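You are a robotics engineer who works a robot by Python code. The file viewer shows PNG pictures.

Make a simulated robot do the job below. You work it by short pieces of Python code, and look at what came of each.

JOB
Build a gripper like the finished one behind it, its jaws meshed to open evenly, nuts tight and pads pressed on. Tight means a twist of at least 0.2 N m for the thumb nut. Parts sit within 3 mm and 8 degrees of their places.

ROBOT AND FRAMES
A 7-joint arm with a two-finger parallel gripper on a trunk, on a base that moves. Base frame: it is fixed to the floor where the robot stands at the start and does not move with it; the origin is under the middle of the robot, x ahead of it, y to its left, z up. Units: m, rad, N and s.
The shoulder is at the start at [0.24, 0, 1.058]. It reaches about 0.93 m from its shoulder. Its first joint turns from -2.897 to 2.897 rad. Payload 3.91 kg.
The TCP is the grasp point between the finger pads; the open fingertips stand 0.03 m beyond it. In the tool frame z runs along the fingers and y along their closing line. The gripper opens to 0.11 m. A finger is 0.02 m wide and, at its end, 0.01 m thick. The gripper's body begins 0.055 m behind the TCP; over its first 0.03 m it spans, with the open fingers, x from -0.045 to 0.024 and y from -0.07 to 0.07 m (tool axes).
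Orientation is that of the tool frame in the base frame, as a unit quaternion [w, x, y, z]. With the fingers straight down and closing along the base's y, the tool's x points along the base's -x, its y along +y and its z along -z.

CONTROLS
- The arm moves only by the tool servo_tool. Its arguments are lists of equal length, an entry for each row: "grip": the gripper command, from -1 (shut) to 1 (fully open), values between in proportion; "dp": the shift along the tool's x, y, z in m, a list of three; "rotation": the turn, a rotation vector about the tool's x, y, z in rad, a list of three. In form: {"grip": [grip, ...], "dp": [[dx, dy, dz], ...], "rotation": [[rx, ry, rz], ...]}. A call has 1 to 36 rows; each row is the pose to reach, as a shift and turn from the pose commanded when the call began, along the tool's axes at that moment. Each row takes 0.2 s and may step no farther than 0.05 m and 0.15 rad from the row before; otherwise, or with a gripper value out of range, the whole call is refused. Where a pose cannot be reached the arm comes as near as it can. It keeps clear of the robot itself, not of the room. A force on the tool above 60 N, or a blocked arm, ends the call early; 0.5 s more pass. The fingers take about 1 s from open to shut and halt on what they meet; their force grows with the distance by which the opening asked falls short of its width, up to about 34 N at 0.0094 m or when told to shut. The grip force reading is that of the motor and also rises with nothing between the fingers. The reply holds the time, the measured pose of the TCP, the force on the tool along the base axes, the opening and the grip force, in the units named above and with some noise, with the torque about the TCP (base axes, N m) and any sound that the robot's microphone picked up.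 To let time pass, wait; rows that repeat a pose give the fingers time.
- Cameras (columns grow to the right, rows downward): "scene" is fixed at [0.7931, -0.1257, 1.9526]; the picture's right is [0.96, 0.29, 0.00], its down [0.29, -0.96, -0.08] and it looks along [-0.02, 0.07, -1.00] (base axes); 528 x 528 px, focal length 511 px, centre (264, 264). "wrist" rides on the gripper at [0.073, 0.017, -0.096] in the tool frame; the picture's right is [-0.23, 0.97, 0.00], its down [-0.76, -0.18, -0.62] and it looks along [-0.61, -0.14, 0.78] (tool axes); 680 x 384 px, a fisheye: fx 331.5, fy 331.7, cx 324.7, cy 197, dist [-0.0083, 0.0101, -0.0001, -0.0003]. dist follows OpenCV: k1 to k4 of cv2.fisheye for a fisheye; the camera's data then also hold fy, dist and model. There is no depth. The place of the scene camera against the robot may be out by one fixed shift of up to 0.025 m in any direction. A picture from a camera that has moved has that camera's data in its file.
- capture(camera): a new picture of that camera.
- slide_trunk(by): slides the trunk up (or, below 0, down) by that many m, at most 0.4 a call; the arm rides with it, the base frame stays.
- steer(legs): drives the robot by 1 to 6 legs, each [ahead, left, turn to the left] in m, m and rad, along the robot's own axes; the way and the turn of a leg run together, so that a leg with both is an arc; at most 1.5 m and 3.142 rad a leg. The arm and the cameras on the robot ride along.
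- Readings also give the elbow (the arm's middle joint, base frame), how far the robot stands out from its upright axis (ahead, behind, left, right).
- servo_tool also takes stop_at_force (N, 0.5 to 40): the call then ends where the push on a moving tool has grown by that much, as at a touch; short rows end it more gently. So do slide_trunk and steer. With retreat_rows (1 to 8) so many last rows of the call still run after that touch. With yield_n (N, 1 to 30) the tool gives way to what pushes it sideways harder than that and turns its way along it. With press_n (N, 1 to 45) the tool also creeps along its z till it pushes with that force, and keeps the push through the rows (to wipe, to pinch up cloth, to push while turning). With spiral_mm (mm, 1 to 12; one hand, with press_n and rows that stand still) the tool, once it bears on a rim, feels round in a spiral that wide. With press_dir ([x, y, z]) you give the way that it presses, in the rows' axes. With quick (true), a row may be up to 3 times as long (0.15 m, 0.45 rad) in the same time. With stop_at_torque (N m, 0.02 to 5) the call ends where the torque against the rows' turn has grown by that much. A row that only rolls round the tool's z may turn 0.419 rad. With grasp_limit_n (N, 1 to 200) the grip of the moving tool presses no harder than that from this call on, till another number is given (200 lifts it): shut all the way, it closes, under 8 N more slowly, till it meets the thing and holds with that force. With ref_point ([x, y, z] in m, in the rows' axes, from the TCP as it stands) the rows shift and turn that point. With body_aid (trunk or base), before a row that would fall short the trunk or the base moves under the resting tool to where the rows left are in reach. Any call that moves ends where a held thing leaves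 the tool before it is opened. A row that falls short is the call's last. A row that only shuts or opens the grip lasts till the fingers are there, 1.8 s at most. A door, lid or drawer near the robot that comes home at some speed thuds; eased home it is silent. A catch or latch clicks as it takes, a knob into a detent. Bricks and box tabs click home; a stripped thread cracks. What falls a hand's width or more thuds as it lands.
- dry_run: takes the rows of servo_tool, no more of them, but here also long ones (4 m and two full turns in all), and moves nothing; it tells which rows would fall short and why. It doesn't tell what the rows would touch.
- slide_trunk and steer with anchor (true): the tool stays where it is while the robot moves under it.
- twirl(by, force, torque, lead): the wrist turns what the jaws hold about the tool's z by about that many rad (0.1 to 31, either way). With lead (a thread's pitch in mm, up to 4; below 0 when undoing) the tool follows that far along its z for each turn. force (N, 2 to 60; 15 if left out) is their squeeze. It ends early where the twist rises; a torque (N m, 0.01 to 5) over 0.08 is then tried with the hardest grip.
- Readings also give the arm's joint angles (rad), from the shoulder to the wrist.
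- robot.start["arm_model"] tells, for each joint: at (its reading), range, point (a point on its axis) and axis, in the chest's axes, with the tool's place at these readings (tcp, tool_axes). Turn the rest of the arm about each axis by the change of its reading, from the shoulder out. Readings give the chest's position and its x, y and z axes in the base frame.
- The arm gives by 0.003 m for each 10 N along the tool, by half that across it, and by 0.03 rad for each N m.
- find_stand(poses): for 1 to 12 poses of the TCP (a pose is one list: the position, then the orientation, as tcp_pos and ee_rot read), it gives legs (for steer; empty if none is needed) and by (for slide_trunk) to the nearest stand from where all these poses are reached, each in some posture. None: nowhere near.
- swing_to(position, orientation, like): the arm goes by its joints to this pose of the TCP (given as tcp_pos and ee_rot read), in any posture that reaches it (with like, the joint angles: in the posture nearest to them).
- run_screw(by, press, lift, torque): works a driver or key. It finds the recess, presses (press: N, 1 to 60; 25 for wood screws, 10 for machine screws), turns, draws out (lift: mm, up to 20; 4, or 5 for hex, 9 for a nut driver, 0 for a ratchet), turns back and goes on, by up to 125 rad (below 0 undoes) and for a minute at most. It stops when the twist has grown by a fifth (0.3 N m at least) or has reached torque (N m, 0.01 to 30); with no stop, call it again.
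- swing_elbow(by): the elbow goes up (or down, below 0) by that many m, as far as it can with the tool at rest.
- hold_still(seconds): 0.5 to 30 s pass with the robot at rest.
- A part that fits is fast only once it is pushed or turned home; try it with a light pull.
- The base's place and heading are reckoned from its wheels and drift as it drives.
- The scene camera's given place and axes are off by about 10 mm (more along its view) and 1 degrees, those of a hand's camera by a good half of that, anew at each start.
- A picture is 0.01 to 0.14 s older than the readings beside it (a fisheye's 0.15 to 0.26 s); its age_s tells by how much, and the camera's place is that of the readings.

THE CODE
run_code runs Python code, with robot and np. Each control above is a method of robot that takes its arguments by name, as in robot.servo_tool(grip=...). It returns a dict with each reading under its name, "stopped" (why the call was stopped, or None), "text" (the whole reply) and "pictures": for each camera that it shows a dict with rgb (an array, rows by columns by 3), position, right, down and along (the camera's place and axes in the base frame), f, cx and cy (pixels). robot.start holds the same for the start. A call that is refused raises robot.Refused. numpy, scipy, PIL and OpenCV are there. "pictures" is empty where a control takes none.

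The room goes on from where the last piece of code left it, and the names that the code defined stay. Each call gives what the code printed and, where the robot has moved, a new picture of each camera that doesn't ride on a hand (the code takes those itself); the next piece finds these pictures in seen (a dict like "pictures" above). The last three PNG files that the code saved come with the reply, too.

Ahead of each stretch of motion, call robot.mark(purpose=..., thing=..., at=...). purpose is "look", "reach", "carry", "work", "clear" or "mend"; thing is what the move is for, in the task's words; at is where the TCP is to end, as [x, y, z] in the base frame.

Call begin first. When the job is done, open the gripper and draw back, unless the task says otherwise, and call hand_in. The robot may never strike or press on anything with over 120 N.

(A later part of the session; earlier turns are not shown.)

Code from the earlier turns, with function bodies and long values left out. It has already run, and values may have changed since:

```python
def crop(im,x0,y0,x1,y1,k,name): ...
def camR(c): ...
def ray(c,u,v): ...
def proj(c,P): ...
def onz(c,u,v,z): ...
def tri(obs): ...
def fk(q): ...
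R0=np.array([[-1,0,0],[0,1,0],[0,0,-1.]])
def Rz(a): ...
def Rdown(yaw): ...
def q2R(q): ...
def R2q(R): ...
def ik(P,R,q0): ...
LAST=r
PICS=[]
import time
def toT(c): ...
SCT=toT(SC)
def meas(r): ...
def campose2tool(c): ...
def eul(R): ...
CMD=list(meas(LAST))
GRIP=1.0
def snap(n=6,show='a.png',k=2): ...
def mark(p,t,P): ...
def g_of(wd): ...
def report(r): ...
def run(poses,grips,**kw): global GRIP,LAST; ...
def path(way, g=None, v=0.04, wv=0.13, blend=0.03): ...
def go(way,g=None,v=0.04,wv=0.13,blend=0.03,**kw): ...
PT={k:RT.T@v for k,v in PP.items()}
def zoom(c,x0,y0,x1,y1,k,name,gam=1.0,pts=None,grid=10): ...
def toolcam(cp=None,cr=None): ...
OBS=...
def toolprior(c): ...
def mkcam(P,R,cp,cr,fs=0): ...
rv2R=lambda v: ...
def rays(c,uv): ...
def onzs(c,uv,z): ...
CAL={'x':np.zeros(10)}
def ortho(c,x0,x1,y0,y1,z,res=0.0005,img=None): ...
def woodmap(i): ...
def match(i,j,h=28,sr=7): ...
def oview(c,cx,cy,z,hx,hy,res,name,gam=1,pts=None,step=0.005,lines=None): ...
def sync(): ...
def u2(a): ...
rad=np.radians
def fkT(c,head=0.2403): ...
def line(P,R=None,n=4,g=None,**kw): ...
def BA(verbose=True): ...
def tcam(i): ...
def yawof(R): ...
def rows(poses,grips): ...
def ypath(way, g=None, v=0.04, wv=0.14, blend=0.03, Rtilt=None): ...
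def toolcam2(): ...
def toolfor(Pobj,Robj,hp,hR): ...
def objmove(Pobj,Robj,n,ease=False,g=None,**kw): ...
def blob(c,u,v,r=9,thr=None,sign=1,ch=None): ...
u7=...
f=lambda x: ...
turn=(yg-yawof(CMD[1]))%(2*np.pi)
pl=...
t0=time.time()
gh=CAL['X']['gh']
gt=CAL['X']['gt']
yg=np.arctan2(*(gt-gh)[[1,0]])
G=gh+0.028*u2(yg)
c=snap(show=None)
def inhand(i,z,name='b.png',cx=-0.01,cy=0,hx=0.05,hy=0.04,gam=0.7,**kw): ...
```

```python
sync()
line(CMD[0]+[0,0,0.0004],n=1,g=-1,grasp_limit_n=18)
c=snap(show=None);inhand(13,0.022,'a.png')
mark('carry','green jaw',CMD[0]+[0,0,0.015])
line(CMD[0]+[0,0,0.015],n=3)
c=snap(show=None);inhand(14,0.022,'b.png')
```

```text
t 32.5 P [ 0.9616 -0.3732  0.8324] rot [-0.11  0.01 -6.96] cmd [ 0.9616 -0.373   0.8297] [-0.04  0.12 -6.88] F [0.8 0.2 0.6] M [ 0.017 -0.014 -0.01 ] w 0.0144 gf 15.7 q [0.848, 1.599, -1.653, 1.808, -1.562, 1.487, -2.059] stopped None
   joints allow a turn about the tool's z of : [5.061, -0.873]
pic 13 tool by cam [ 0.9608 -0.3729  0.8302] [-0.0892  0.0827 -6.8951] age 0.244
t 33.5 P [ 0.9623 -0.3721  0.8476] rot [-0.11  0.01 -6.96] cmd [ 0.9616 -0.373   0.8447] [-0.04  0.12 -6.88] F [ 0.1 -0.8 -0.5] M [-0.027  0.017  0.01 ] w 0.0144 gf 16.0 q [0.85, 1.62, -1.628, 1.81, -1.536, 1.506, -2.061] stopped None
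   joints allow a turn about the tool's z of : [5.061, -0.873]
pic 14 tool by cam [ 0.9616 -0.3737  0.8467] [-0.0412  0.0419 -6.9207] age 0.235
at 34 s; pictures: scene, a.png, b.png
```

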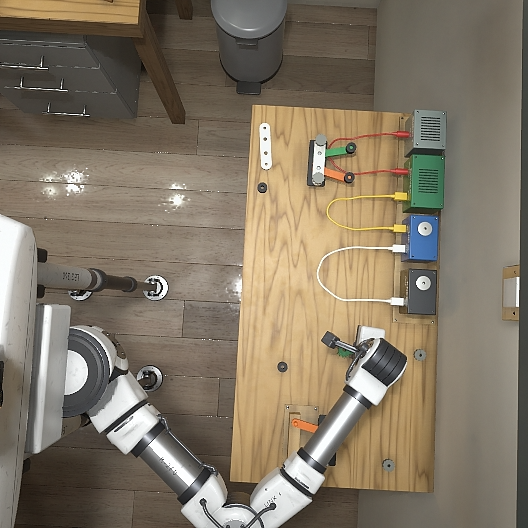

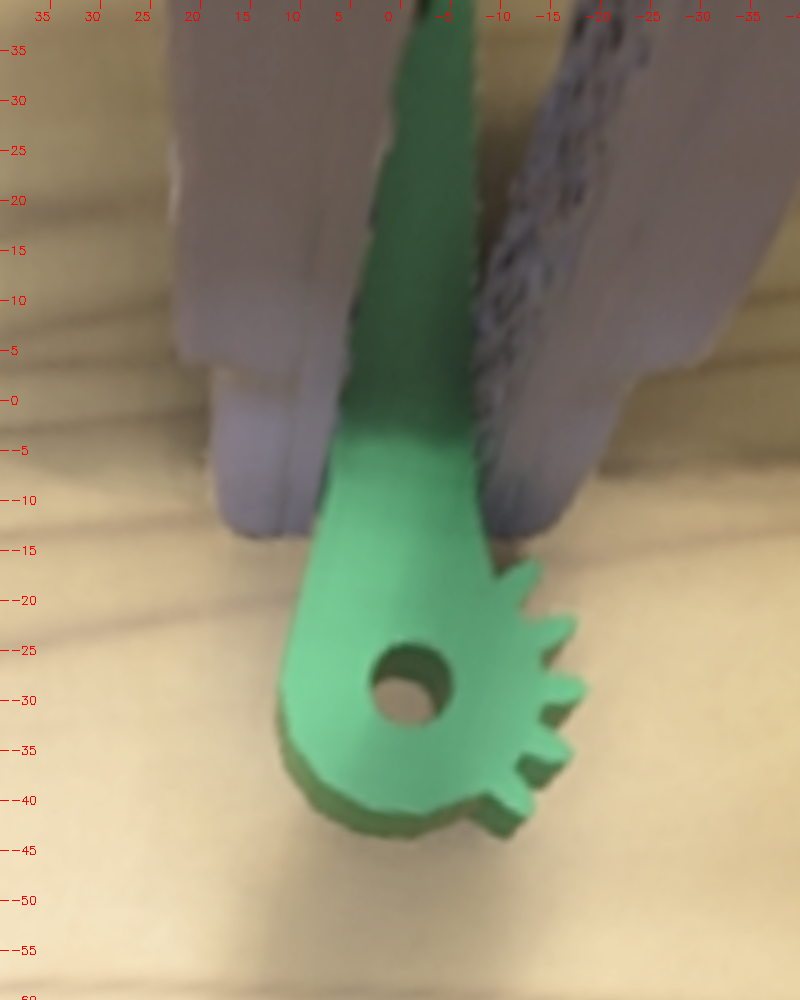

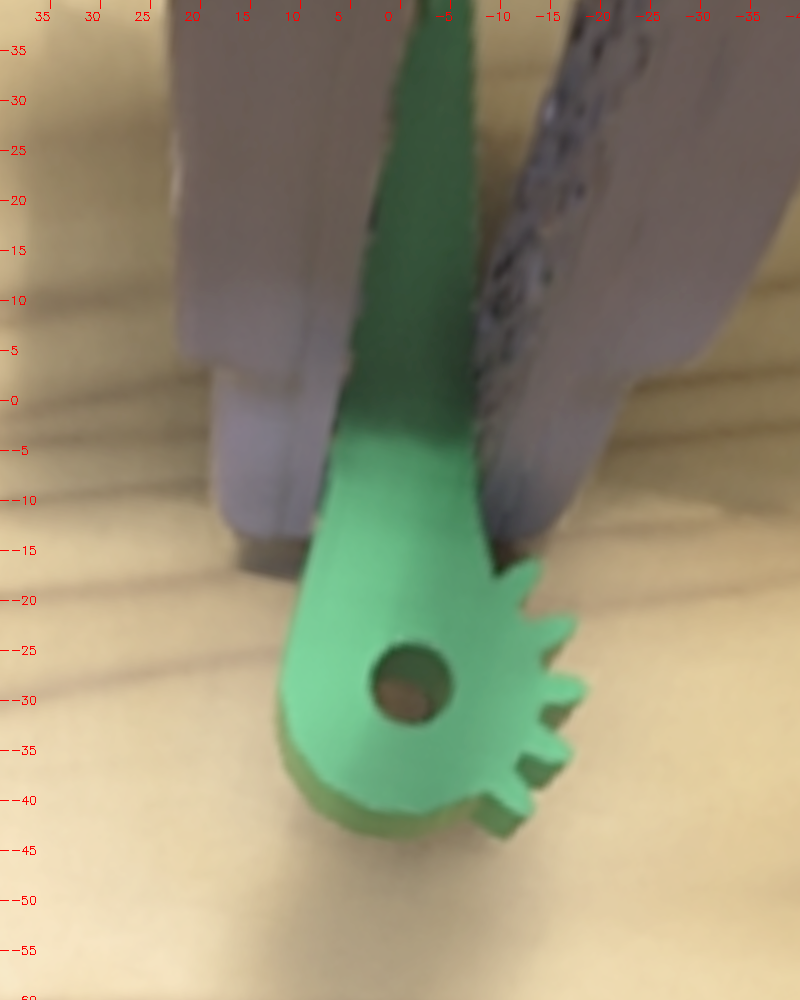

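```python
CMD[0]=(meas(LAST)[0]+campose2tool(c)[0])/2
hp=np.array([0.0283,-0.0012,0.022]);hR=R0.T@Rdown(rad(1.0))
ygT=rad(193.7);P2=CAL['X']['p2'].copy()
H,RH=toolfor(P2+[0,0,0.016],Rdown(ygT),hp,hR)
turn=(yawof(RH)-yawof(CMD[1]))%(2*np.pi)-2*np.pi;print(np.degrees(turn),H)
pl=ypath([(np.r_[CMD[0][:2]*0.85+H[:2]*0.15,0.912],turn*0.2),(np.r_[H[:2],0.908],turn),(H,turn)],v=0.025,wv=0.14,blend=0.02)
print(len(pl[0]),robot.dry_run(**rows(*pl))['text'])
mark('carry','green jaw',H)
run(*pl)
c=snap();inhand(15,0.022,'b.png',hy=0.05)
```

```text
-160.41758183923594 [ 0.8732 -0.5854  0.8802]
22 every row is in reach
t 38.3 P [ 0.8736 -0.584   0.8803] rot [   0.44   -0.56 -167.01] cmd [ 0.8732 -0.5854  0.8802] [  -0.    -0.  -167.3] F [-1.1  0.6 -0.1] M [-0.01   0.002  0.01 ] w 0.0144 gf 16.6 q [1.421, 1.794, -1.646, 1.997, -1.403, 1.408, 0.332] stopped None
   joints allow a turn about the tool's z of : [2.618, -3.316]
pic 15 tool by cam [ 0.873  -0.5834  0.881 ] [   0.5452   -0.324  -167.0649] age 0.219
at 38 s; pictures: scene, a.png, b.png
```

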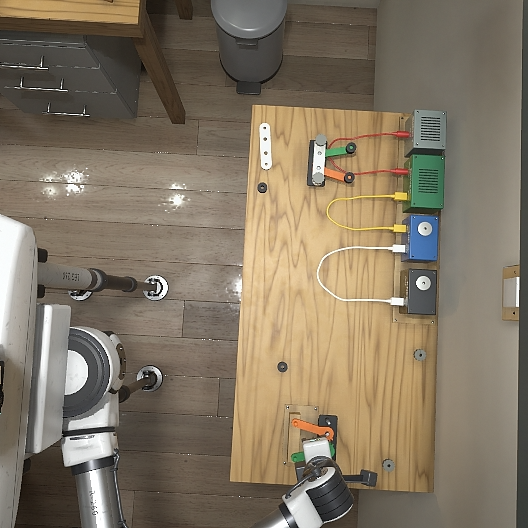

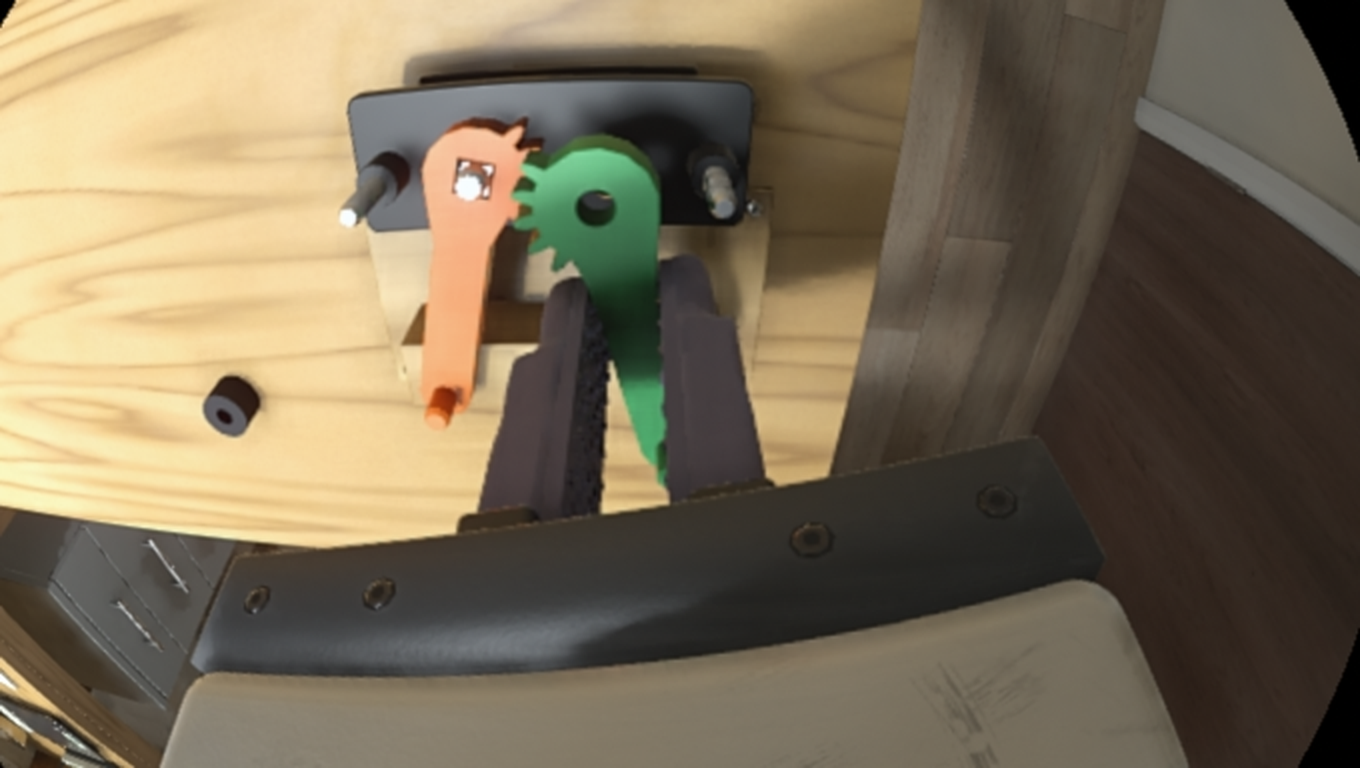

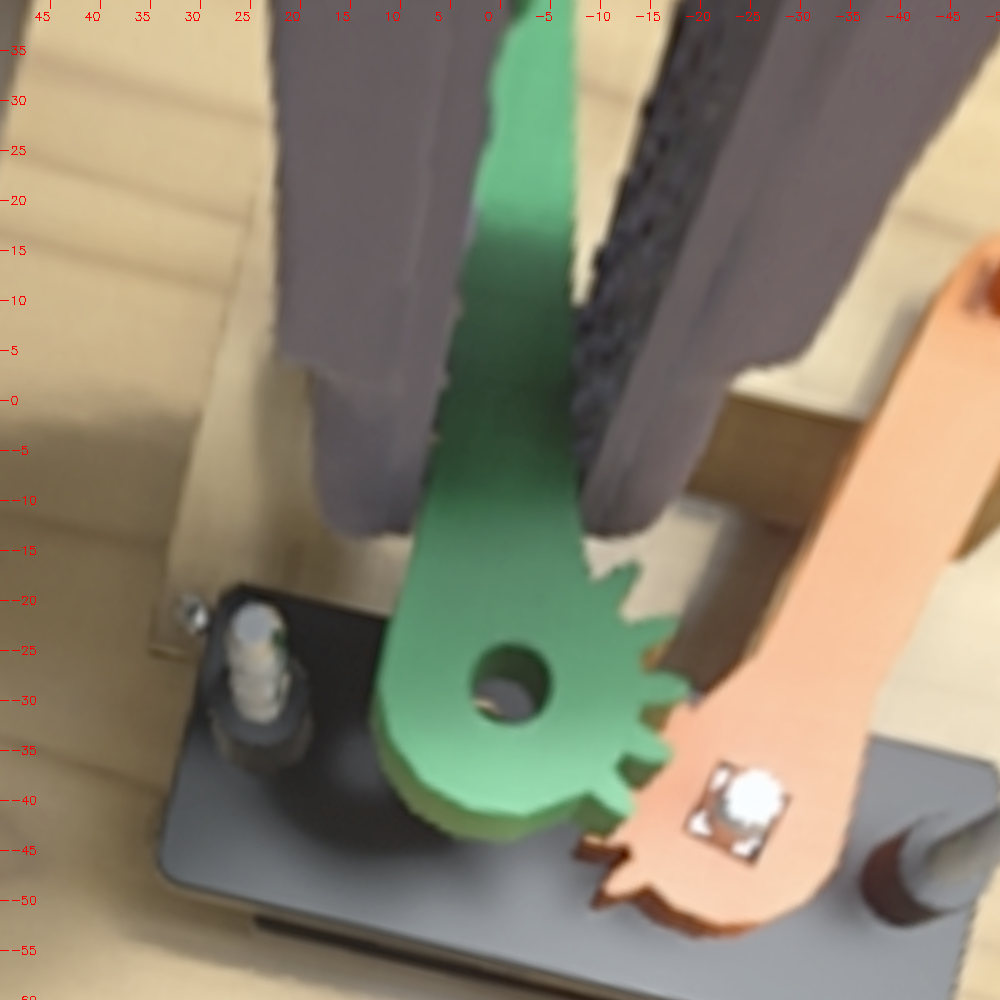

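```python
def from_inhand(px,py,z,cx=-0.01,cy=0,hx=0.05,hy=0.04): return tuple(proj(tcam(0),[cx+hx-py*1e-4,cy+hy-px*1e-4,-z])[0])
print(blob(c,234.5,93,thr=225),blob(c,173.5,108.3,thr=215),from_inhand(257,626,0.022,hy=0.05))
OBS['p1'][15]=blob(c,234.5,93,thr=225)[0];OBS['s1'][15]=blob(c,173.5,108.3,thr=215)[0];OBS['s2'][15]=from_inhand(257,626,0.022,hy=0.05)
OBS['sc4'][15]=from_inhand(192,612,0.022,hy=0.05)
OBS['op']={10:(328.5,219.7),15:(218.5,208.2)}
def loc(i,refs):
    BA(False)
    for it in range(2):
        for j in refs: match(j,i)
        BA(it==1)
loc(15,[2,6,7])
for k in ['p1','p2','s1','s2','op']: print(k,CAL['X'][k])
sync();print('hole',CMD[0]+CMD[1]@hp,np.degrees(yawof(CMD[1]@hR))%360,(CMD[1]@hR)[:,2])
zoom(c,160,50,390,220,6,'a.png',0.7,pts=proj(CAL['cams'][15],[CAL['X'][k] for k in ['p1','p2','s1','s2','op','sc4']]))
```

```text
((np.float64(233.62), np.float64(93.59)), np.float64(11.1)) ((np.float64(173.36), np.float64(108.55)), np.float64(7.9)) (np.float64(360.8632274852834), np.float64(103.85509320056175))
(2, 15) 24 [-0.8037  1.8209]
(6, 15) 45 [-1.0381  1.9459]
(7, 15) 25 [-0.7468  1.2447]
(2, 15) 24 [0.0092 0.0975]
(6, 15) 50 [0.0085 0.1559]
(7, 15) 26 [0.0056 0.1603]
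cal [ 4.55  3.41 -8.3  -8.29 -7.49 -5.56 -0.36  0.06  0.63 -2.03] 
sd  [0.31 0.17 0.5  0.71 0.75 1.11 0.57 0.09 0.17 0.51] rms [0.94, 0.61, 0.37]
[[ 0.    0.   -0.    0.    0.    0.  ]
 [-0.   -0.   -0.   -0.   -0.   -0.  ]
 [ 0.68 -0.38  2.28  2.6   2.07 -1.4 ]]
tool [ 0.874  -0.5841  0.8829] [   0.3447   -0.2056 -167.119 ]
p1 [ 0.9006 -0.5454  0.8429]
p2 [ 0.9003 -0.5779  0.8424]
s1 [ 0.9008 -0.5195  0.8563]
s2 [ 0.8999 -0.6034  0.8567]
op [ 0.8328 -0.5264  0.8461]
hole [ 0.9014 -0.5766  0.861 ] 193.88085634068486 [ 0.0043 -0.002  -1.    ]
at 38 s; pictures: a.png
```

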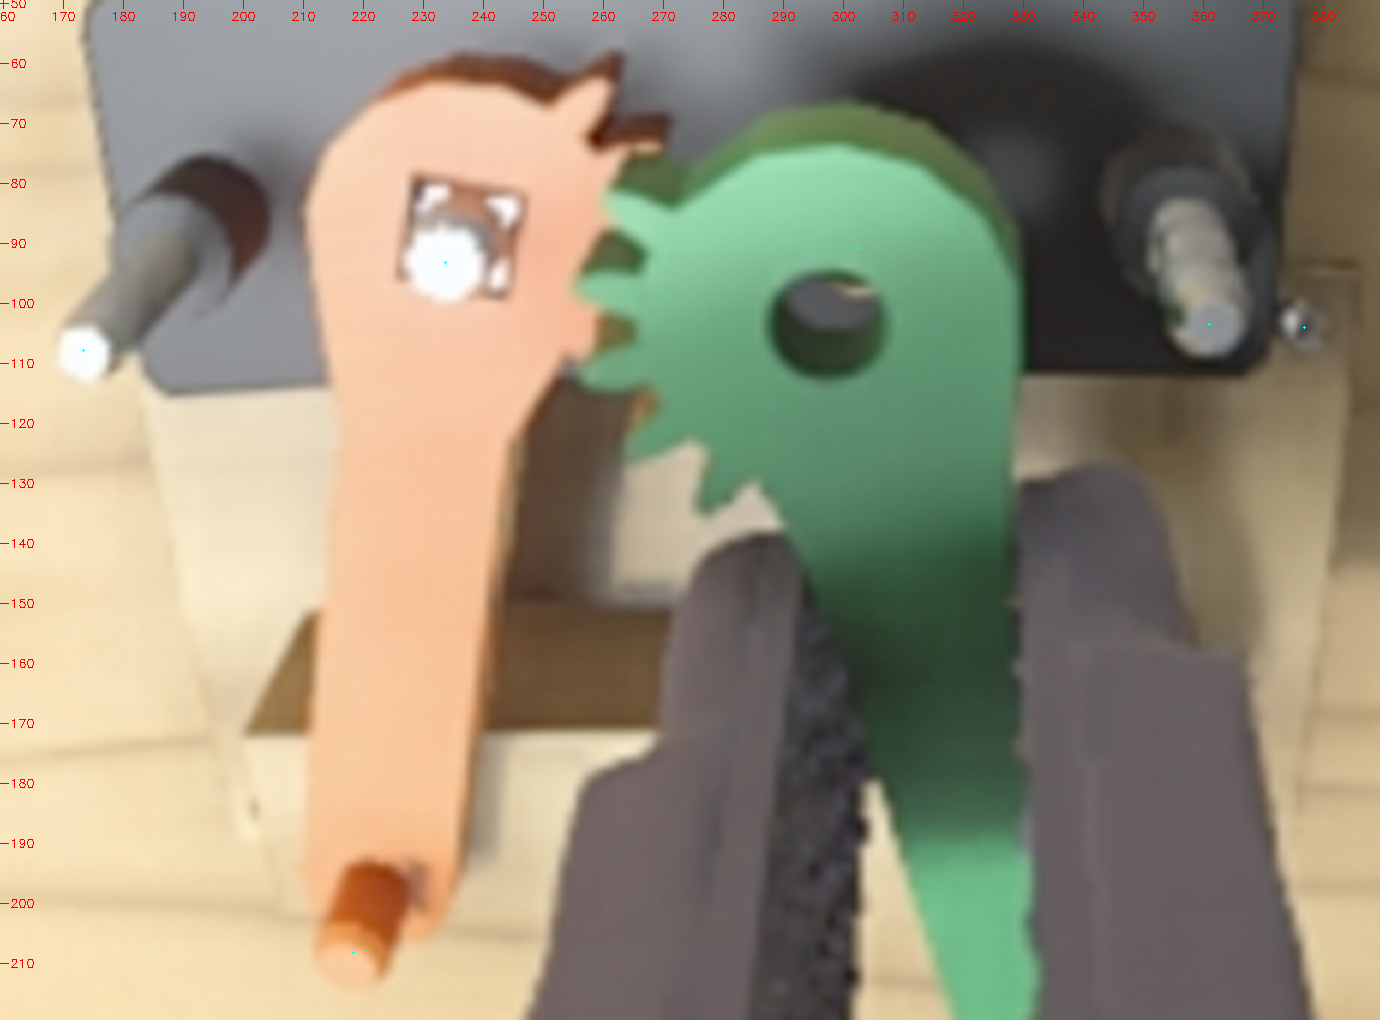

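```python
ygT=rad(194.0);P2=CAL['X']['p2'].copy()
mark('carry','green jaw',toolfor(np.r_[P2[:2],0.8365],Rdown(ygT),hp,hR)[0])
run([toolfor(np.r_[P2[:2],z],Rdown(ygT),hp,hR) for z in (0.857,0.852,0.848)],[-1]*3,stop_at_force=3)
c=snap(show=None)
tc=toolcam2()
zoom(c,200,50,390,160,7,'a.png',0.7,pts=proj(tc,[hp+[0.003*np.cos(a),0.003*np.sin(a),0.0055] for a in np.arange(12)*np.pi/6]))
```

```text
t 39.3 P [ 0.8725 -0.5856  0.8676] rot [  -0.04   -0.33 -167.01] cmd [ 0.873  -0.5854  0.87  ] [  -0.   -0. -167.] F [-0.2 -0.5 -0.8] M [0.012 0.007 0.   ] w 0.0144 gf 16.1 q [1.415, 1.78, -1.67, 1.991, -1.421, 1.4, 0.33] stopped None
   joints allow a turn about the tool's z of : [2.618, -3.316]
pic 16 tool by cam [ 0.8724 -0.5854  0.8672] [  -0.2505   -0.2977 -167.0995] age 0.216
at 39 s; pictures: scene, a.png
```

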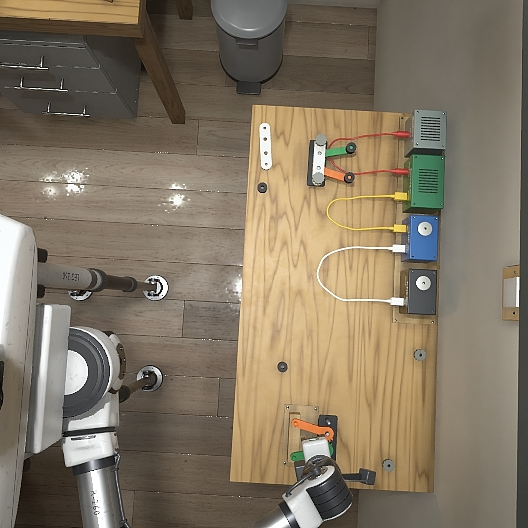

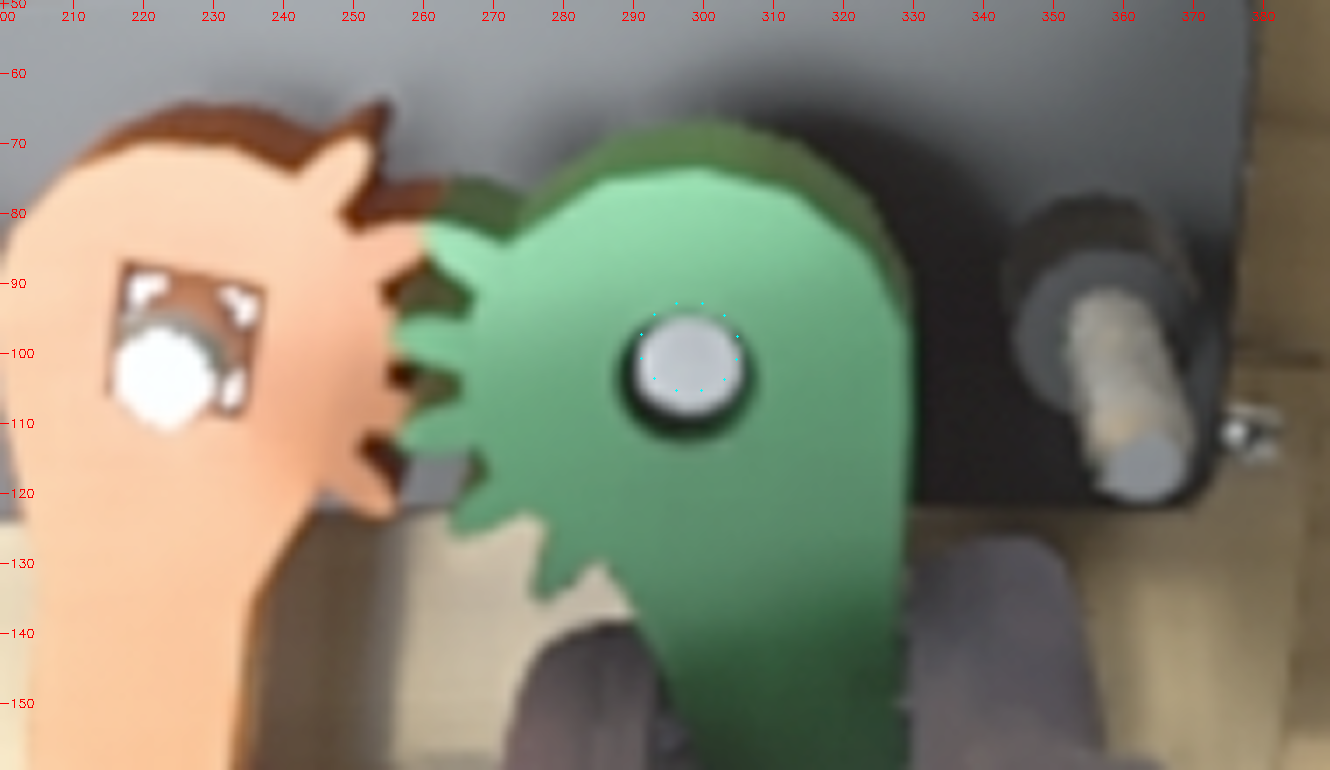

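```python
line(CMD[0]-[0,0,0.013],n=6,stop_at_force=3)
c=snap()
inhand(17,0.022,'b.png',cx=0.0,cy=-0.02,hx=0.06,hy=0.06)
```

```text
t 40.7 P [ 0.8733 -0.5868  0.861 ] rot [  -0.04   -0.33 -167.01] cmd [ 0.8733 -0.5868  0.861 ] [  -0.04   -0.33 -167.01] F [ 0.4 -0.7  1. ] M [ 0.046 -0.021  0.03 ] w 0.0144 gf 16.0 q [1.414, 1.772, -1.684, 1.993, -1.433, 1.389, 0.333] stopped stopped in row 5: the force on the tool changed by as much as was asked; the commanded pose now lies on the row's line, as far along as the tool got
   joints allow a turn about the tool's z of : [2.618, -3.316]
   stopped in row 5 : the force on the tool changed by as much as was asked; the commanded pose now lies on the row's line, as far along as the tool got
pic 17 tool by cam [ 0.872  -0.5862  0.8613] [  -0.1608   -0.4118 -167.1305] age 0.232
at 41 s; pictures: scene, a.png, b.png
```

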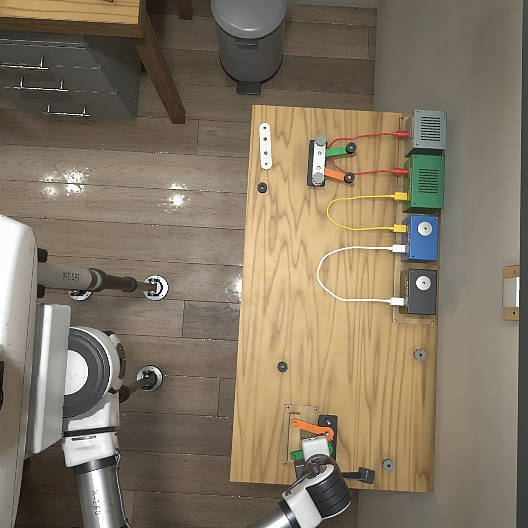

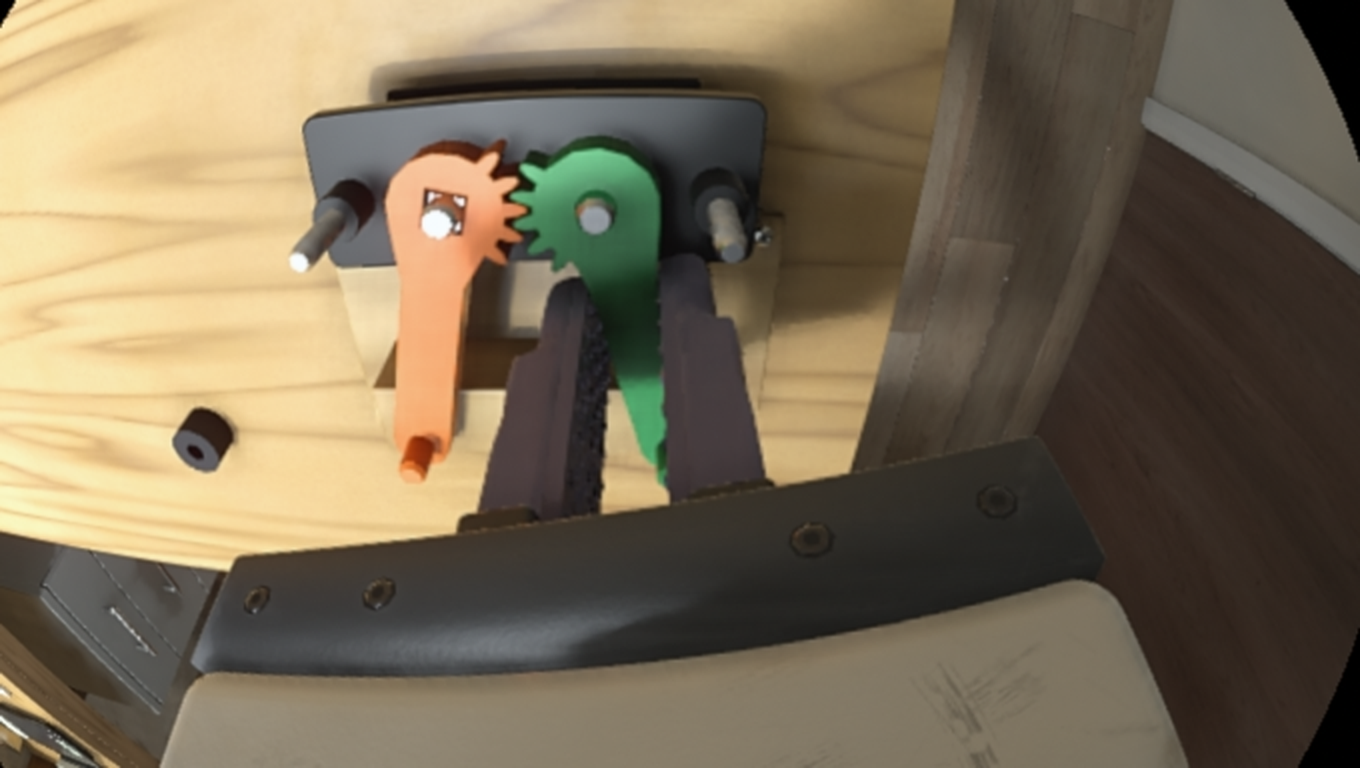

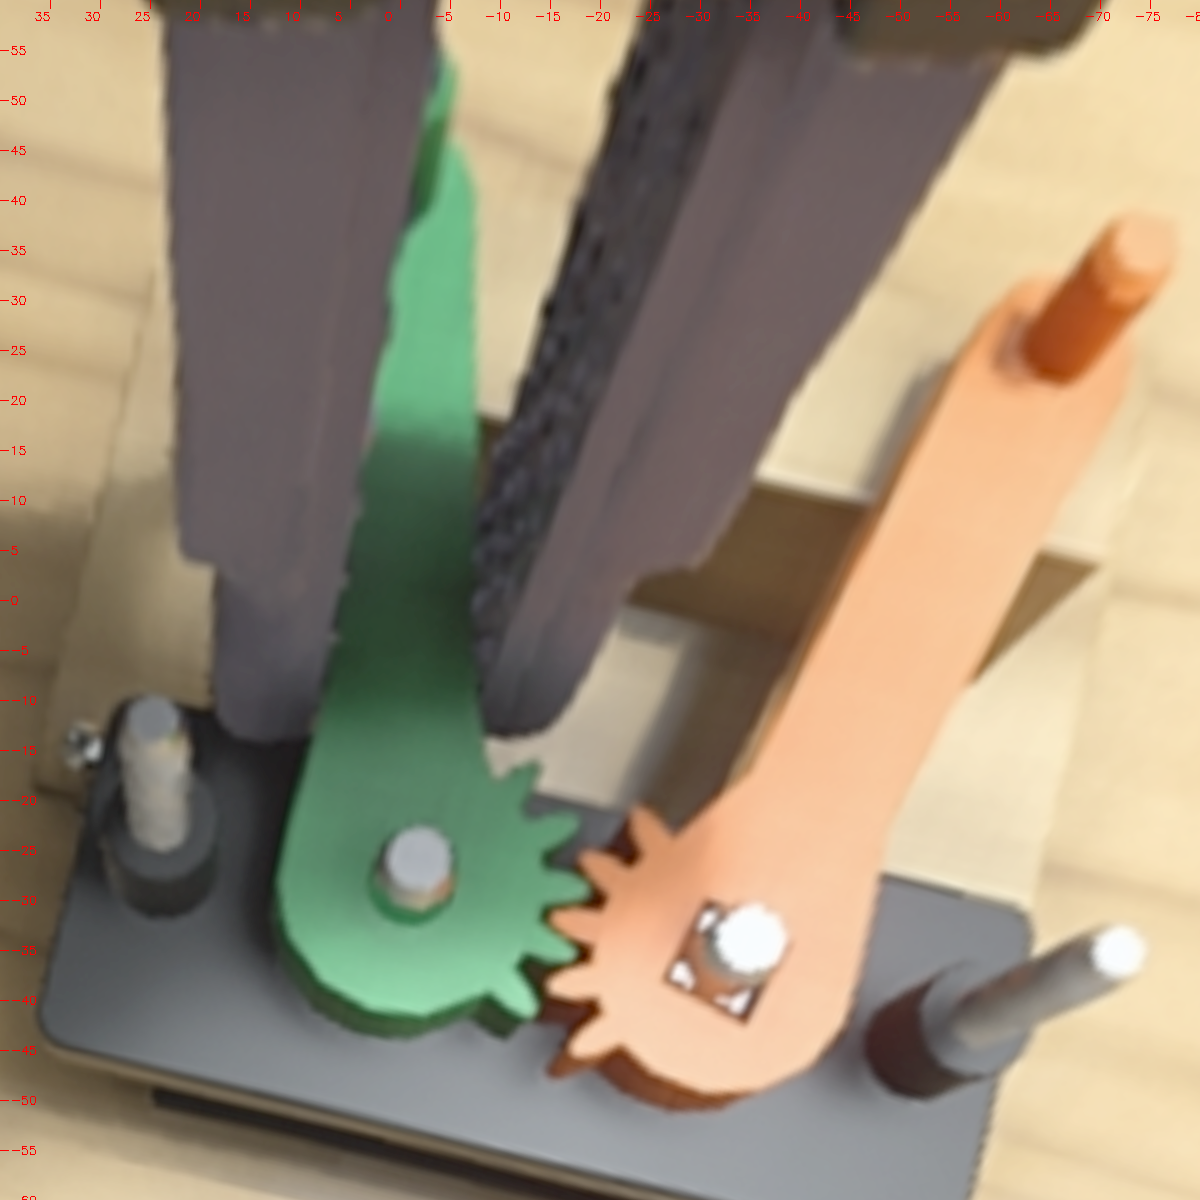

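```python
def avgsync(c): 
    P,R=toolprior(c);CMD[:]=[P,R]
avgsync(c)
mark('clear','green jaw',CMD[0]+[0,0,0.05])
line(CMD[0],n=1,g=g_of(0.027))
c=snap(show=None);inhand(18,0.022,'b.png',cx=0.0,cy=-0.02,hx=0.06,hy=0.06)
off=CAL['X']['padA']-onz(SCT,245+139/8,110+621/8,0.807);print(off)
b4=onzs(CAL['cams'][2],(658.8,67.8),0.804)[0];b1=onzs(CAL['cams'][0],(484.3,117),0.804)[0];print(b1,b4,PT['bar1']+off,PT['bar4']+off)
G=(b1+b4)/2;G[2]=0.86;yb=rad(-84.5)
turn=(yb-yawof(CMD[1]))%(2*np.pi);print(np.degrees(turn))
po,gr=ypath([(CMD[0]+[0,0,0.055],0),(np.r_[CMD[0][:2]*0.8+G[:2]*0.2,0.935],turn*0.2),(np.r_[CMD[0][:2]*0.05+G[:2]*0.95,0.91],turn*0.95),(G,turn)],v=0.045,blend=0.04)
gr=[GRIP]*2+[g_of(0.05)]*(len(po)-2)
print(len(po),robot.dry_run(**rows(po,gr))['text'])
mark('reach','white cover bar',G)
run(po,gr)
c=snap()
```

```text
t 41.5 P [ 0.8734 -0.5871  0.8613] rot [  -0.04   -0.33 -167.01] cmd [ 0.8727 -0.5865  0.8612] [  -0.1    -0.37 -167.07] F [ 0.3 -0.3  0.9] M [ 0.034 -0.029 -0.01 ] w 0.0263 gf 0.0 q [1.417, 1.773, -1.684, 1.997, -1.433, 1.389, 0.333] stopped None
   mean force : [0.34, 0.45, -0.09]
   joints allow a turn about the tool's z of : [2.618, -3.316]
pic 18 tool by cam [ 0.8716 -0.586   0.8605] [  -0.0568   -0.4081 -167.0702] age 0.229
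[0.0176 0.0222 0.0052]
[0.7415 0.117  0.804 ] [0.748  0.0354 0.804 ] [0.7388 0.1194 0.8052] [0.7472 0.0348 0.8052]
82.571911728222
18 every row is in reach
t 45.6 P [0.7437 0.0738 0.8624] rot [  0.17   0.36 -84.44] cmd [0.7448 0.0762 0.86  ] [  0.    0.  -84.5] F [ 0.1  0.1 -0.5] M [0.024 0.015 0.02 ] w 0.0505 gf 0.1 q [-0.241, 1.749, -1.724, 1.602, -1.395, 1.407, 0.15] stopped None
   joints allow a turn about the tool's z of : [2.967, -3.142]
pic 19 tool by cam [0.7435 0.0743 0.8619] [  0.2559   0.3009 -84.4343] age 0.247
at 46 s; pictures: scene, b.png, a.png
```

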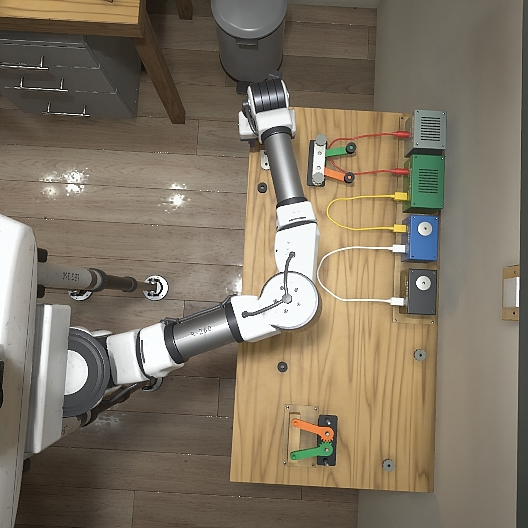

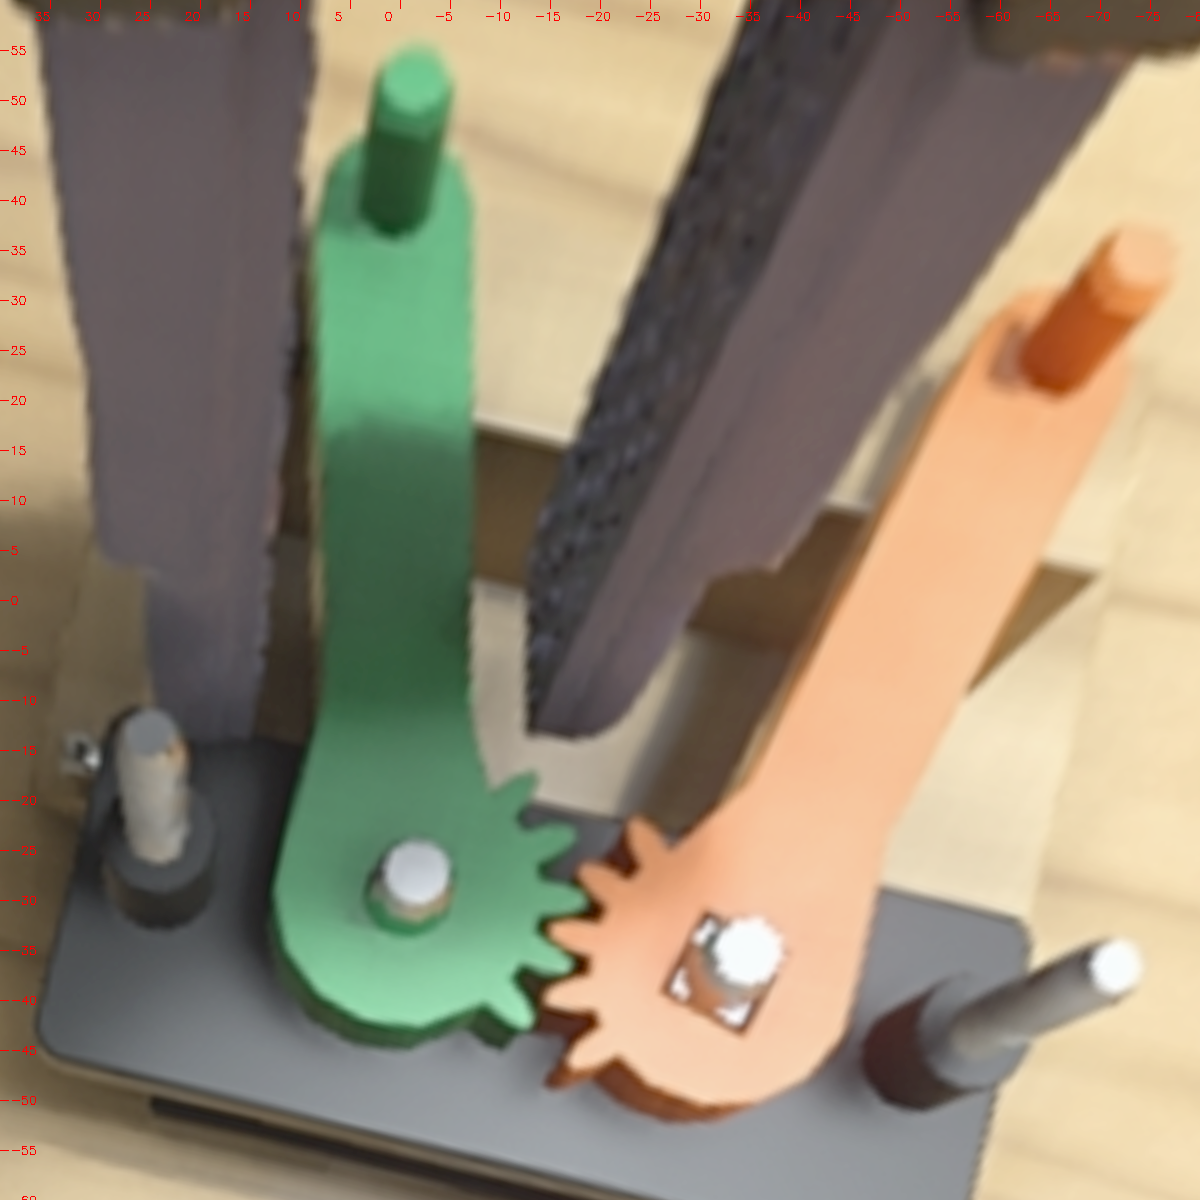

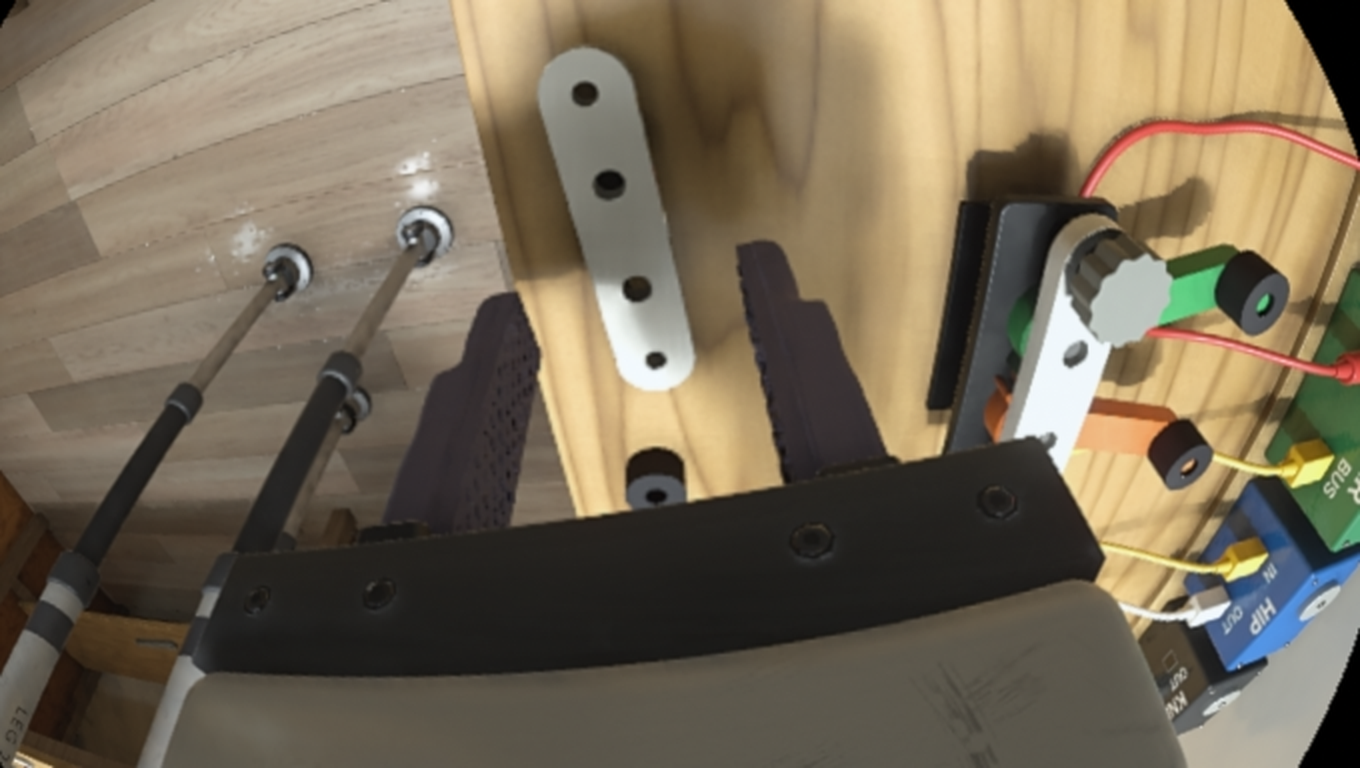

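```python
gray=lambda im:im.mean(2)
hb=[blob(c,u,v,thr=t,sign=-1,ch=lambda im:im[...,2]) for u,v,t in [(292,46.5,70),(304.5,92,70),(318,144,105),(327.5,180,130)]];print(hb)
OBS['b1']={0:(484.3,117),19:hb[0][0]};OBS['b2']={0:(468,120.8),19:hb[1][0]};OBS['b3']={2:(669.6,71.6),19:hb[2][0]};OBS['b4']={2:(658.8,67.8),19:hb[3][0]}
OBS['padA'][19]=(327.8,247.8);OBS['mg'][19]=(631.3,150);OBS['mo'][19]=(593.7,232.5)
loc(19,[0,1,2])
for k in ['b1','b2','b3','b4','padA','mg','mo']: print(k,CAL['X'][k])
oview(CAL['cams'][19],0.745,0.076,CAL['X']['b3'][2],0.025,0.06,0.0001,'a.png',0.7)
zoom(c,450,80,660,260,6,'b.png',0.7)
```

```text
[((np.float64(292.04), np.float64(46.55)), np.float64(12.4)), ((np.float64(304.2), np.float64(92.0)), np.float64(15.6)), ((np.float64(318.32), np.float64(143.55)), np.float64(14.9)), ((np.float64(327.58), np.float64(179.51)), np.float64(9.2))]
(0, 19) 0 None
(1, 19) 0 None
(2, 19) 0 None
(0, 19) 0 None
(1, 19) 0 None
(2, 19) 0 None
cal [ 4.83  3.42 -8.74 -8.5  -7.62 -6.55 -0.65  0.1   0.79 -2.2 ] 
sd  [0.28 0.16 0.46 0.7  0.75 0.95 0.56 0.08 0.16 0.46] rms [0.94, 0.61, 0.37]
[[-0.    0.   -0.    0.   -0.    0.  ]
 [-0.   -0.   -0.    0.   -0.    0.  ]
 [ 1.9  -2.08  1.96 -1.8  -2.93 -0.94]]
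tool [0.7455 0.072  0.8641] [  0.2528   0.1178 -84.4917]
b1 [0.7394 0.1172 0.8061]
b2 [0.7416 0.0917 0.8053]
b3 [0.7447 0.0597 0.8051]
b4 [0.7469 0.0342 0.8054]
padA [ 0.7404 -0.0205  0.8111]
mg [0.9305 0.0668 0.8492]
mo [0.9282 0.0002 0.8498]
at 46 s; pictures: a.png, b.png
```

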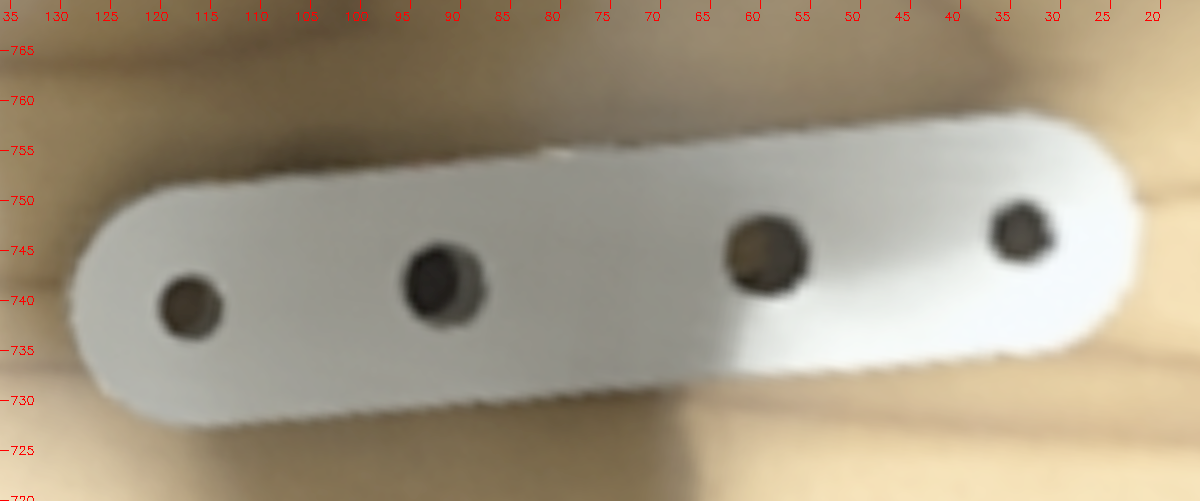

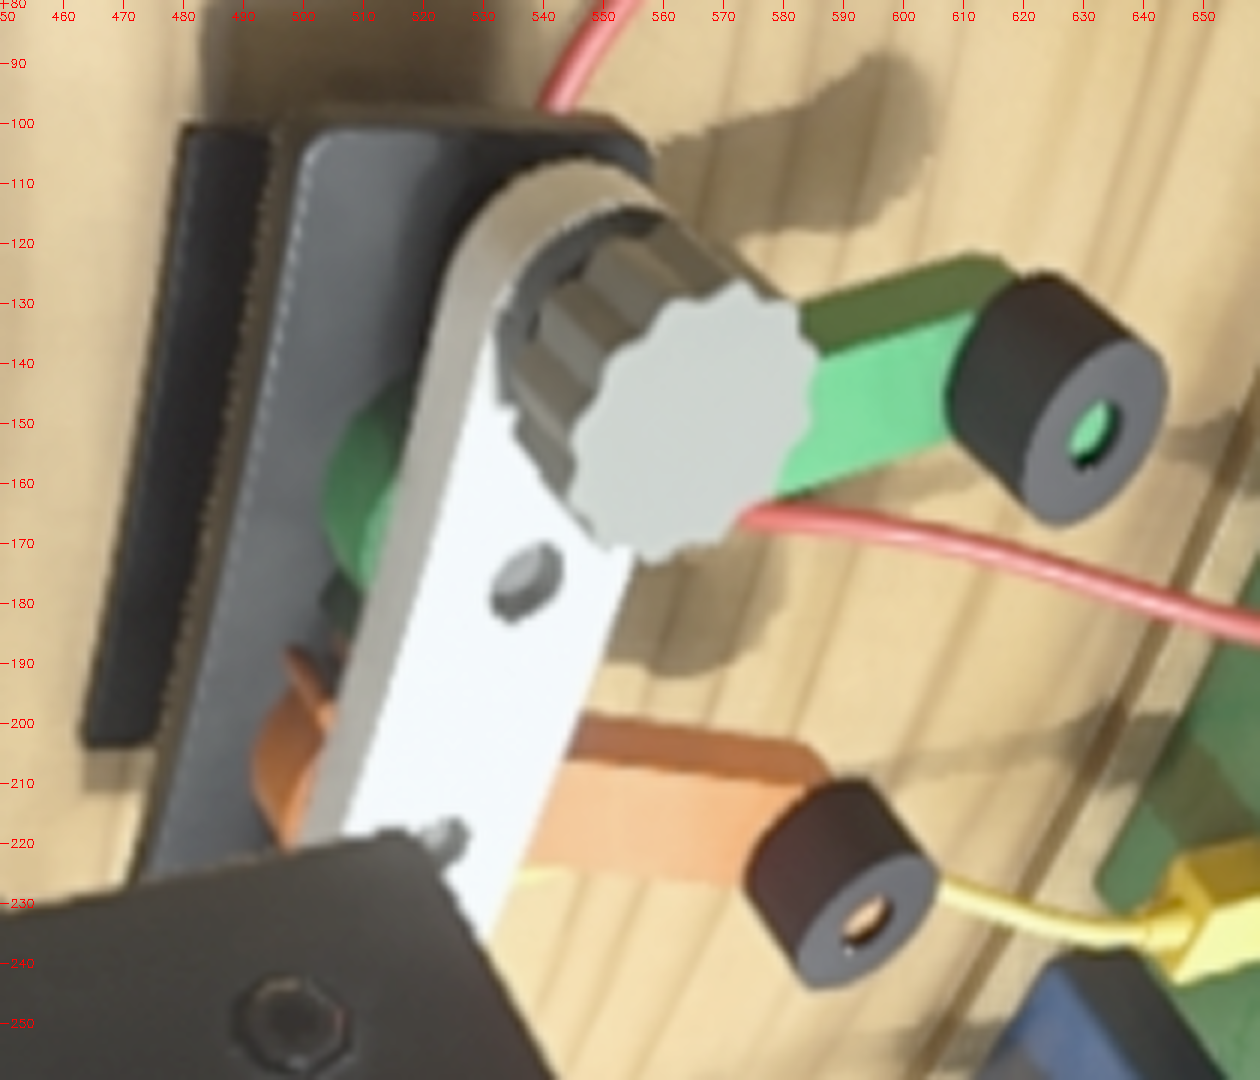

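```python
sync()
Bh=onzs(CAL['cams'][19],[h[0] for h in hb],0.8040);print(Bh,np.linalg.norm(Bh[3]-Bh[0]))
G=Bh.mean(0);yb=np.arctan2(*(Bh[3]-Bh[0])[[1,0]]);print(np.degrees(yb))
G[2]=0.8275
mark('reach','white cover bar',G)
line(G,Rdown(yb),n=3,g=g_of(0.038),stop_at_force=3)
c=snap(show=None);inhand(20,0.0255,'a.png',cx=0,hx=0.06)
```

```text
[[0.7391 0.1167 0.804 ]
 [0.7414 0.0913 0.804 ]
 [0.7445 0.0591 0.804 ]
 [0.7468 0.0333 0.804 ]] 0.08383120884204524
-84.77834823015529
t 47.8 P [0.7412 0.0789 0.8307] rot [ -0.26  -0.1  -84.86] cmd [0.7412 0.0789 0.8307] [ -0.26  -0.1  -84.86] F [-0.7 -0.2 -0.1] M [0.041 0.    0.04 ] w 0.0379 gf 0.1 q [-0.265, 1.707, -1.77, 1.587, -1.431, 1.375, 0.168] stopped stopped in row 3: the force on the tool changed by as much as was asked; the commanded pose now lies on the row's line, as far along as the tool got
   joints allow a turn about the tool's z of : [2.967, -3.142]
   stopped in row 3 : the force on the tool changed by as much as was asked; the commanded pose now lies on the row's line, as far along as the tool got
pic 20 tool by cam [0.7406 0.0779 0.8298] [ -0.2417  -0.2413 -84.8149] age 0.24
at 48 s; pictures: scene, a.png
```

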